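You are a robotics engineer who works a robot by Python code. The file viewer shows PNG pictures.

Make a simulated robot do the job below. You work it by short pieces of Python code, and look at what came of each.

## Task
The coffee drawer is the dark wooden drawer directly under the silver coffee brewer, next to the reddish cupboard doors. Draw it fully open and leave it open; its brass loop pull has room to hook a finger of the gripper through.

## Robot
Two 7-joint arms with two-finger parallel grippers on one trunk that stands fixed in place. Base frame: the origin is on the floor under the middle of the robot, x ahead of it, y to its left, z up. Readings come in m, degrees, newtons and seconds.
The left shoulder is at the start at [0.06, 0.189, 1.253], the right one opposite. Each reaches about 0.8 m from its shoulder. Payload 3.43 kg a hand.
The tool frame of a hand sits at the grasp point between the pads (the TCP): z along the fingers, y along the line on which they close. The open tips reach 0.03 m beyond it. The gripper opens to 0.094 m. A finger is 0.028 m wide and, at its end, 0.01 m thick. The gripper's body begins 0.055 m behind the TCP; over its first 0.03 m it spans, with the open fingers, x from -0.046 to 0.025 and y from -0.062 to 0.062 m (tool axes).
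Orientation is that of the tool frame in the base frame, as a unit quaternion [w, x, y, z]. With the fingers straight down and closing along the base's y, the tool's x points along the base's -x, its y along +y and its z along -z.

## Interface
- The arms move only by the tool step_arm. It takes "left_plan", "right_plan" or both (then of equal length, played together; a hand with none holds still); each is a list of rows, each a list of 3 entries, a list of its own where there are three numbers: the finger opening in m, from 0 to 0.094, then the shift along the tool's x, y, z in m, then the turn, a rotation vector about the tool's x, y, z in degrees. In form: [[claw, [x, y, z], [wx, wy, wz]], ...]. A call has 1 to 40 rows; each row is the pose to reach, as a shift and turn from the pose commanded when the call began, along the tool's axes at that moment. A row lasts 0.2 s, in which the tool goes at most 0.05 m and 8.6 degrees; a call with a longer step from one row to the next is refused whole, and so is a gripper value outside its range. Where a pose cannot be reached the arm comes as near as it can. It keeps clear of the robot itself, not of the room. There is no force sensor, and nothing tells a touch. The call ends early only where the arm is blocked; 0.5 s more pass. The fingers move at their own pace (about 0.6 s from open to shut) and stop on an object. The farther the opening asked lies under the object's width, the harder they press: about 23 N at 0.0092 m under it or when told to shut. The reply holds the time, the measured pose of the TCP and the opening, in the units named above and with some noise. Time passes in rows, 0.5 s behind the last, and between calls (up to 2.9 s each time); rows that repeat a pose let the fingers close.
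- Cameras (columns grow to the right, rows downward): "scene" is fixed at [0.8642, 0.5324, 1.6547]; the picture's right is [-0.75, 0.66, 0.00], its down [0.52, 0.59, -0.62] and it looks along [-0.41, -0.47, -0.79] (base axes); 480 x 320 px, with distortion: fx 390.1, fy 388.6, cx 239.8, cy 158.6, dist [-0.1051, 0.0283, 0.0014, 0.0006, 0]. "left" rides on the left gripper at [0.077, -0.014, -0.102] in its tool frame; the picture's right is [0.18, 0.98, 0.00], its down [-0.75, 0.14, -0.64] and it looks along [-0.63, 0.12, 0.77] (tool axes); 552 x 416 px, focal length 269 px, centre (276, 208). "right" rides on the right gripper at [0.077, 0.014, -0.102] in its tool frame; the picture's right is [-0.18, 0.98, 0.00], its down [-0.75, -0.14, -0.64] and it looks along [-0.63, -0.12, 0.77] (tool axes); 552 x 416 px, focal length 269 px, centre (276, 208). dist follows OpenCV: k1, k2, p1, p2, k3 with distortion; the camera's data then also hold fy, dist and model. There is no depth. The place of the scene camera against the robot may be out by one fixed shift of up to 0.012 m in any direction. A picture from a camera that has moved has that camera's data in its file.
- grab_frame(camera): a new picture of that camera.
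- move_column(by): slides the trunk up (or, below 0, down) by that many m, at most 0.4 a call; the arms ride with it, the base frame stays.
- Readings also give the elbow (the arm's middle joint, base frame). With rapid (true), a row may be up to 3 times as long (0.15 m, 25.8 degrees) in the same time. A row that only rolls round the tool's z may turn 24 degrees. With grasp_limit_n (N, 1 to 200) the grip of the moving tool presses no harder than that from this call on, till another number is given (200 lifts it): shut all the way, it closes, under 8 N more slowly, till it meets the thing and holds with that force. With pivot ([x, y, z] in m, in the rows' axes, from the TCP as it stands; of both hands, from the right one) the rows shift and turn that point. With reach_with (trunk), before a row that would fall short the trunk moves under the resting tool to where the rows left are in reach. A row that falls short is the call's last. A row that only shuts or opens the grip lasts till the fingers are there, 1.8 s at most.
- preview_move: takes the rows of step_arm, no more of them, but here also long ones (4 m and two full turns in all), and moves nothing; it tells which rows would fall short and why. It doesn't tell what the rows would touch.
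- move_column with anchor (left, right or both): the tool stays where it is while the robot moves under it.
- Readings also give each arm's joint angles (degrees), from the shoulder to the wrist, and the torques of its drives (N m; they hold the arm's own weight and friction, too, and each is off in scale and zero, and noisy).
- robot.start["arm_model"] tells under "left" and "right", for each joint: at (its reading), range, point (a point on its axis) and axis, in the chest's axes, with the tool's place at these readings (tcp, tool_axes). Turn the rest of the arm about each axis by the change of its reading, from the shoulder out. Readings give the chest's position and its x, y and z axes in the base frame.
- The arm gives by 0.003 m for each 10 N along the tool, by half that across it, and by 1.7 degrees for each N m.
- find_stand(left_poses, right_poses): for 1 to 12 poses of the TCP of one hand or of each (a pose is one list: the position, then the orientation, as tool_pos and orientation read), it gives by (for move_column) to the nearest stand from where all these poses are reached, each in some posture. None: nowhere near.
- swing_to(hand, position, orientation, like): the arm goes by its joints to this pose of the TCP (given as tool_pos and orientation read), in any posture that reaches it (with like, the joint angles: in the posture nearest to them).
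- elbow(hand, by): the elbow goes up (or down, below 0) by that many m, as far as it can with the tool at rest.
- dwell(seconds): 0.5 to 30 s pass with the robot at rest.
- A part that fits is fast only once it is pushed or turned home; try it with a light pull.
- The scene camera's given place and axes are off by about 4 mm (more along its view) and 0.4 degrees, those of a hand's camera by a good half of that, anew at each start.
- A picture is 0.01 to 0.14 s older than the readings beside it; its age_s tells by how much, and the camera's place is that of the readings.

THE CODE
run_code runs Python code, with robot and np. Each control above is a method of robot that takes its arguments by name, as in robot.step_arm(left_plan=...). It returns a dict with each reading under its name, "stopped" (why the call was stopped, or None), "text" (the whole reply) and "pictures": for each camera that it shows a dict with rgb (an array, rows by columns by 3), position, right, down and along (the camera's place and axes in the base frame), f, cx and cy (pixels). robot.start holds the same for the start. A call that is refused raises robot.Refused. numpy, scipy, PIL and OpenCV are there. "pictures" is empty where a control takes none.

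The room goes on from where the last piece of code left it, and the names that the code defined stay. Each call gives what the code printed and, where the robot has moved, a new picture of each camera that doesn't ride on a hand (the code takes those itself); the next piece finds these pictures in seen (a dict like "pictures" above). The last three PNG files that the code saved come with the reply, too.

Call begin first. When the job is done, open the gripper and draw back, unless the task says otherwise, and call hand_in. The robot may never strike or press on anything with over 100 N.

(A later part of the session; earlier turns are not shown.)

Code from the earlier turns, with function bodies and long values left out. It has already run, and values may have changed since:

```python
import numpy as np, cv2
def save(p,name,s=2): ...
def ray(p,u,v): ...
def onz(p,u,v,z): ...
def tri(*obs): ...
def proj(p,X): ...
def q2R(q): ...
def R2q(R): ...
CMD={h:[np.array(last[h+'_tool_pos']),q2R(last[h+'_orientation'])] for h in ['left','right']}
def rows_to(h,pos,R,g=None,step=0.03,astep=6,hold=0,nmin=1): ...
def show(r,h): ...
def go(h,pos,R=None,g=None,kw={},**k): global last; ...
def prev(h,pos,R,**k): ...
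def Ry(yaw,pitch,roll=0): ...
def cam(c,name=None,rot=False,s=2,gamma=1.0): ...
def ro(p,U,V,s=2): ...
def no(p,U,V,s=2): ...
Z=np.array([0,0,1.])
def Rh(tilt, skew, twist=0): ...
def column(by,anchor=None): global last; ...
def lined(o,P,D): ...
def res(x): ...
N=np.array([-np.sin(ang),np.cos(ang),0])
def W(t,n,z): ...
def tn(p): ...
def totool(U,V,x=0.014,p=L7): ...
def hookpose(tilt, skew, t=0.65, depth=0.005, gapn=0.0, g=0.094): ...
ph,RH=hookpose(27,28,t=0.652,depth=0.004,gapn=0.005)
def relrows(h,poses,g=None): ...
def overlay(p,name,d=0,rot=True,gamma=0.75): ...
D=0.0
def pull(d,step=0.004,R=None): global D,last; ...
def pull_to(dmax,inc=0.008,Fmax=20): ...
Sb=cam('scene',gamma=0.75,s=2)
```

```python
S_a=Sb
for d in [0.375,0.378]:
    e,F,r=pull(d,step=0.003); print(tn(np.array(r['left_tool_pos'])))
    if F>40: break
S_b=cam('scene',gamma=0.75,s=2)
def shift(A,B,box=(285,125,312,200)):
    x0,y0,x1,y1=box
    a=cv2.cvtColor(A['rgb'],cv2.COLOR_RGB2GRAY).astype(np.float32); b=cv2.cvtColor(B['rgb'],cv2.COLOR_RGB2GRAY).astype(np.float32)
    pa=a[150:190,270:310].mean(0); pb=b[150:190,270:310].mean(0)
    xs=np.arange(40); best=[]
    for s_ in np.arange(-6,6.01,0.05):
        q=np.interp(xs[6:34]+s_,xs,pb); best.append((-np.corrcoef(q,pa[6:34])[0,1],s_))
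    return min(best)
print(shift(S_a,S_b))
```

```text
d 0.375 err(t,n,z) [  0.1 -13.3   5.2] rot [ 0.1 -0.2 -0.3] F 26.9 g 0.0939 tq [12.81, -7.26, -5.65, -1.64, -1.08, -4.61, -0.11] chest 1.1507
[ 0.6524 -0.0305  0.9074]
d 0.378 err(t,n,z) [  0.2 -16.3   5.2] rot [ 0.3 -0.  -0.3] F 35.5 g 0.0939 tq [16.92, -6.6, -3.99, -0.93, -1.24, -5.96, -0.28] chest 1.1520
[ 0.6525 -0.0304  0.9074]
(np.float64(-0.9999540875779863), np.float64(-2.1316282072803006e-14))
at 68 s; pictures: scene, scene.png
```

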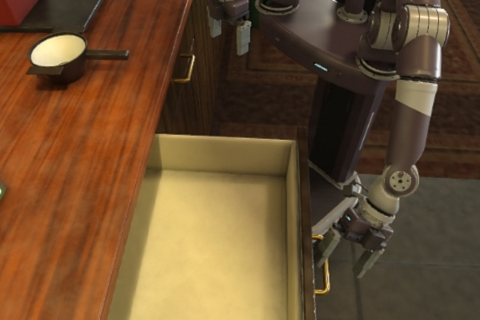

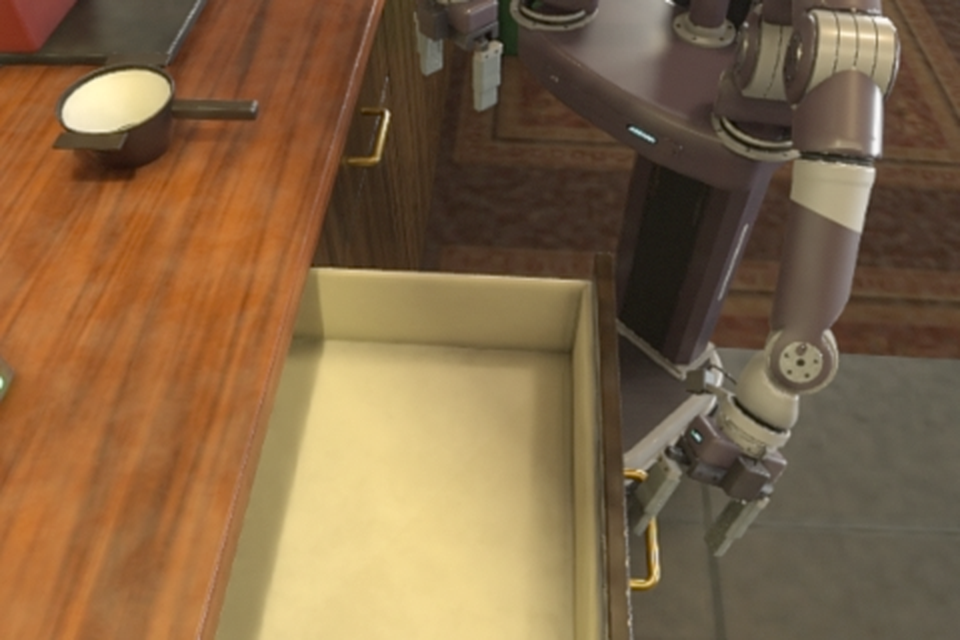

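```python
pull(0.368,step=0.003); pull(0.362,step=0.003)
Ld=cam('left','ld.png',rot=True,gamma=0.75)
p=CMD['left'][0].copy()
go('left',p-0.02*RH[:,2],RH,step=0.004)
go('left',p-0.06*RH[:,2],RH,step=0.008)
Le=cam('left','le.png',rot=True,gamma=0.75)
S_c=cam('scene',gamma=0.75,s=2); print(shift(S_b,S_c))
```

```text
d 0.368 err(t,n,z) [ 0.2 -6.4  5.1] rot [ 0.3 -0.2 -0.3] F 14.5 g 0.0939 tq [6.93, -7.85, -6.27, -2.63, -0.62, -2.85, -0.13] chest 1.1521
d 0.362 err(t,n,z) [ 0.2 -1.3  4.7] rot [ 0.4 -0.1 -0.4] F 0.9 g 0.0938 tq [0.42, -8.81, -7.33, -3.05, -0.16, -0.35, -0.06] chest 1.1513
t 71.2 stopped None pos [0.4721, 0.4374, 0.9205] q [0.305, -0.414, 0.849, -0.119] g 0.0938
  j [39.9, 5.4, 86.5, 49.0, 73.7, 21.9, -54.2] tq [0.18, -10.71, -9.88, -4.63, 0.18, 0.02, -0.02] elbow [0.1914, 0.3008, 1.2682] chest [-0.0, 0.0008, 1.1518]
t 72.7 stopped None pos [0.4449, 0.4353, 0.9516] q [0.305, -0.414, 0.849, -0.12] g 0.0938
  j [42.4, -3.3, 84.5, 60.0, 73.8, 23.3, -56.4] tq [0.13, -10.75, -10.72, -4.73, 0.18, 0.22, 0.0] elbow [0.1724, 0.295, 1.3019] chest [0.0007, 0.0009, 1.1535]
(np.float64(-0.9996874065213988), np.float64(-2.1316282072803006e-14))
at 73 s; pictures: scene, ld.png, le.png, scene.png
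```

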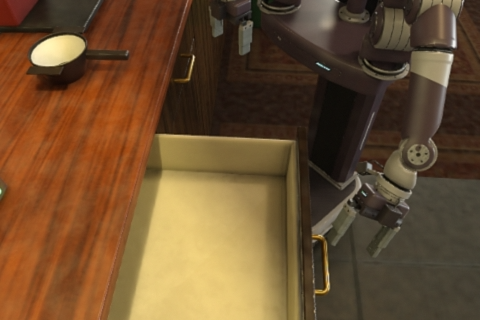

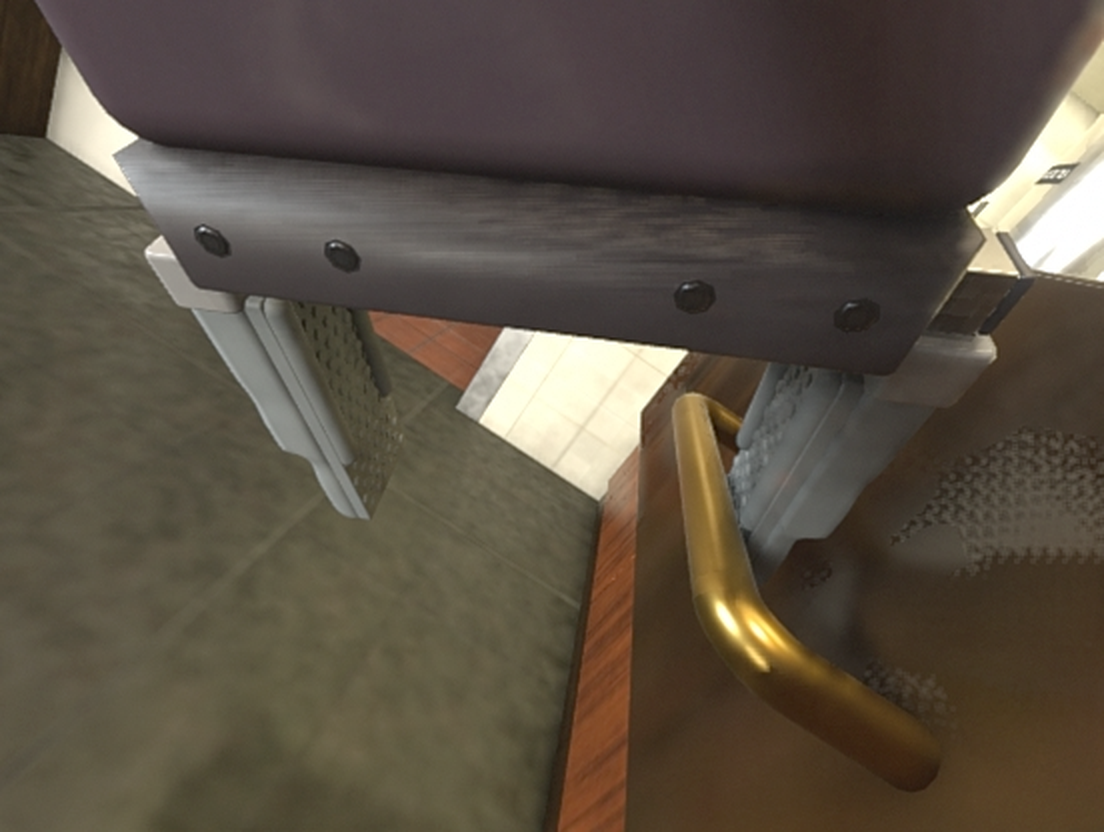

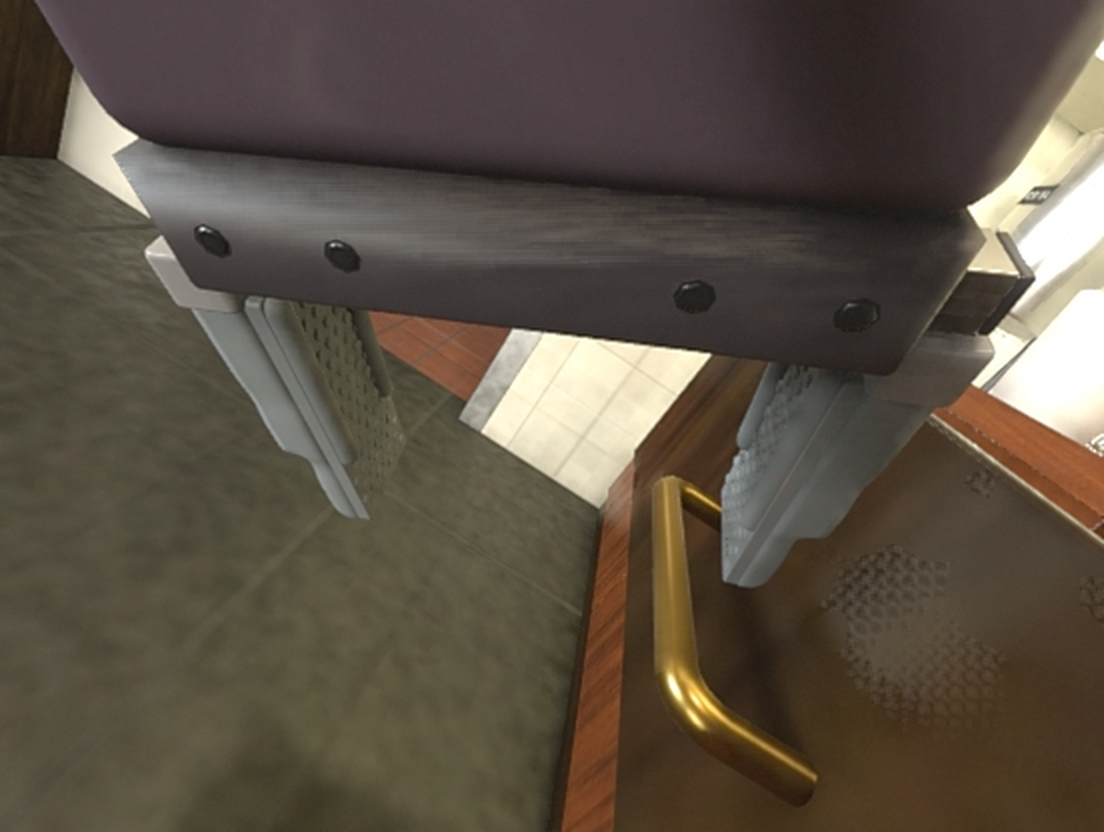

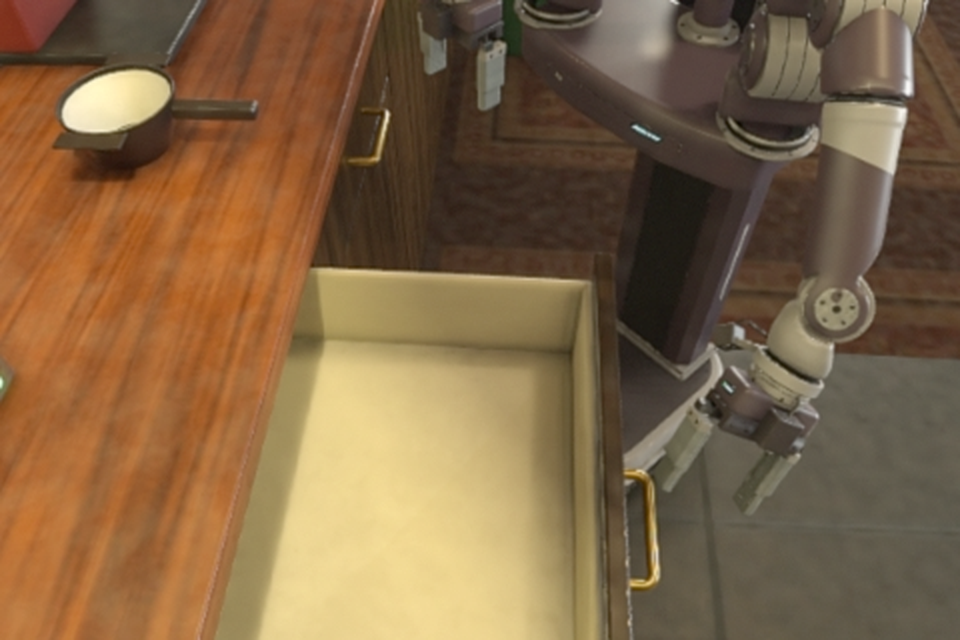

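```python
tgt=CMD['left'][0]+0.08*N+0.08*Z
r=prev('left',tgt,RH)
if 'every row' in r['text']:
    go('left',tgt,RH,step=0.02)
column(0.10)
robot.dwell(seconds=5)
S_d=cam('scene',gamma=0.75,s=2); print(shift(S_b,S_d))
Lf=cam('left','lf.png',rot=True,gamma=0.75)
```

```text
every row is in reach
t 74.5 stopped None pos [0.3904, 0.4917, 1.031] q [0.305, -0.414, 0.849, -0.12] g 0.0938
  j [55.3, -8.5, 71.4, 70.3, 57.6, 34.6, -48.8] tq [-0.4, -9.32, -10.44, -5.28, 0.48, 0.0, 0.12] elbow [0.1352, 0.2973, 1.3557] chest [0.0008, 0.0011, 1.1536]
t 76.2 stopped None pos [0.3891, 0.4925, 1.13] q [0.305, -0.414, 0.849, -0.12] g 0.0938
  j [55.3, -7.8, 68.9, 72.1, 57.6, 34.6, -48.8] tq [0.44, -9.59, -10.44, -5.28, 0.43, 0.08, 0.0] elbow [0.1369, 0.3004, 1.454] chest [0.0015, -0.0001, 1.2486]
t 76.2 stopped None pos [0.3261, -0.098, 1.201] q [0.001, -0.001, 1.0, 0.001] g 0.0941
  j [-18.6, -9.9, 24.9, 113.9, 0.1, 50.9, 18.4] tq [0.57, -6.01, -6.71, -4.16, 0.11, 0.11, -0.09] elbow [0.1056, -0.1753, 1.5488] chest [0.0015, -0.0001, 1.2486]
(np.float64(-0.9933074528814597), np.float64(-0.25000000000002043))
at 81 s; pictures: scene, scene.png, lf.png
```

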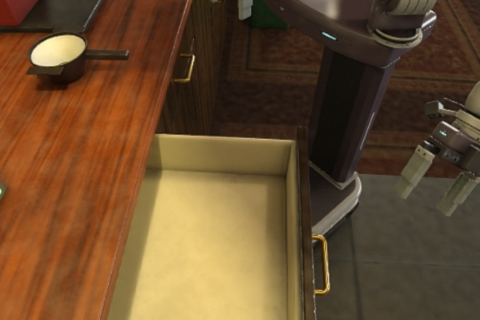

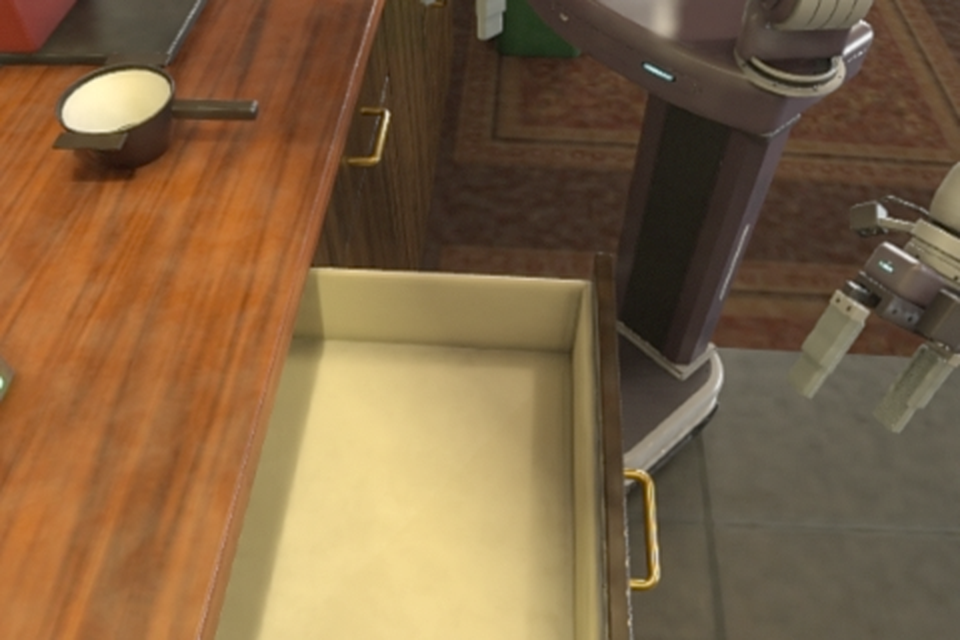

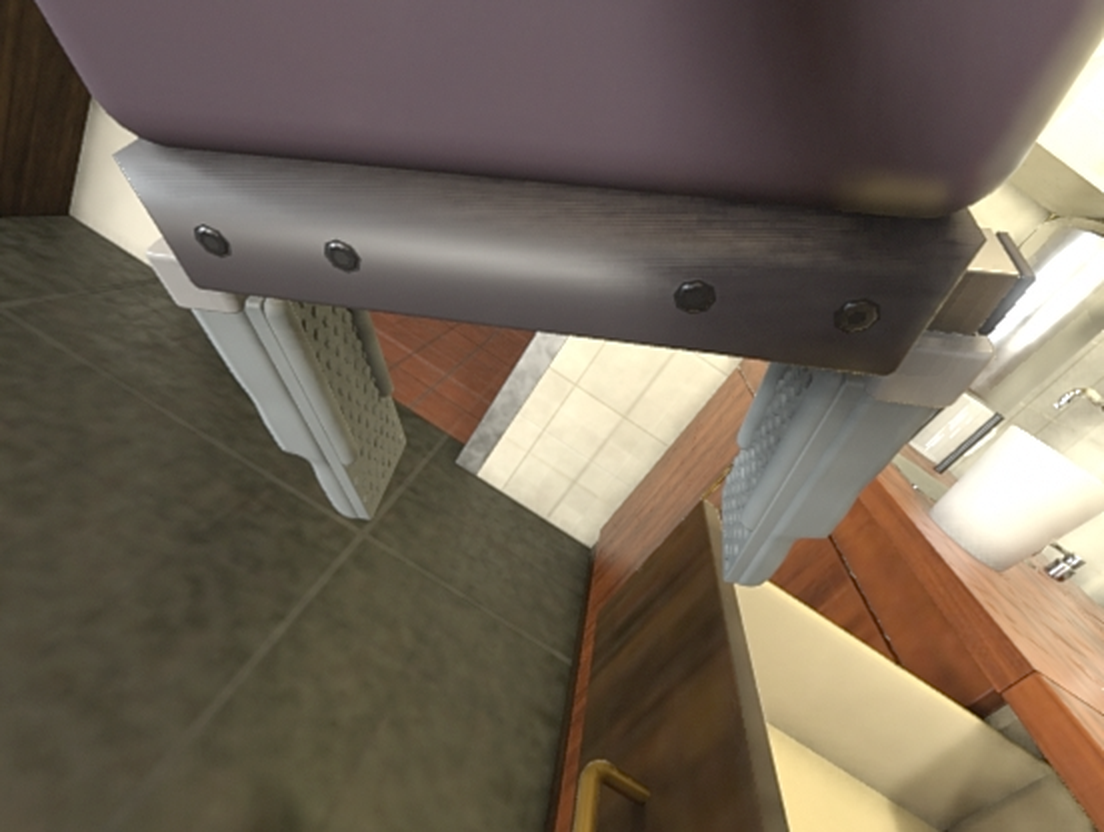

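```python
def barx(S):
    a=S['rgb'].astype(float)[272:286,320:336]; w=np.clip(a[...,0]-a[...,2]-40,0,None).sum(0)
    return 320+(w*np.arange(16)).sum()/w.sum()
robot.dwell(seconds=10)
S_e=robot.grab_frame(camera='scene')['pictures']['scene']
print([round(barx(S),2) for S in (S_b,S_c,S_d,S_e)], shift(S_d,S_e))
```

```text
[np.float64(326.15), np.float64(326.14), np.float64(326.14), np.float64(326.12)] (np.float64(-0.9999544183502508), np.float64(-2.1316282072803006e-14))
at 91 s; pictures: scene
```

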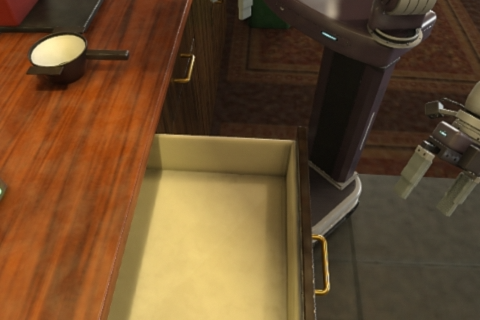

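Request:
hand_in()

```text
Handed in.
```

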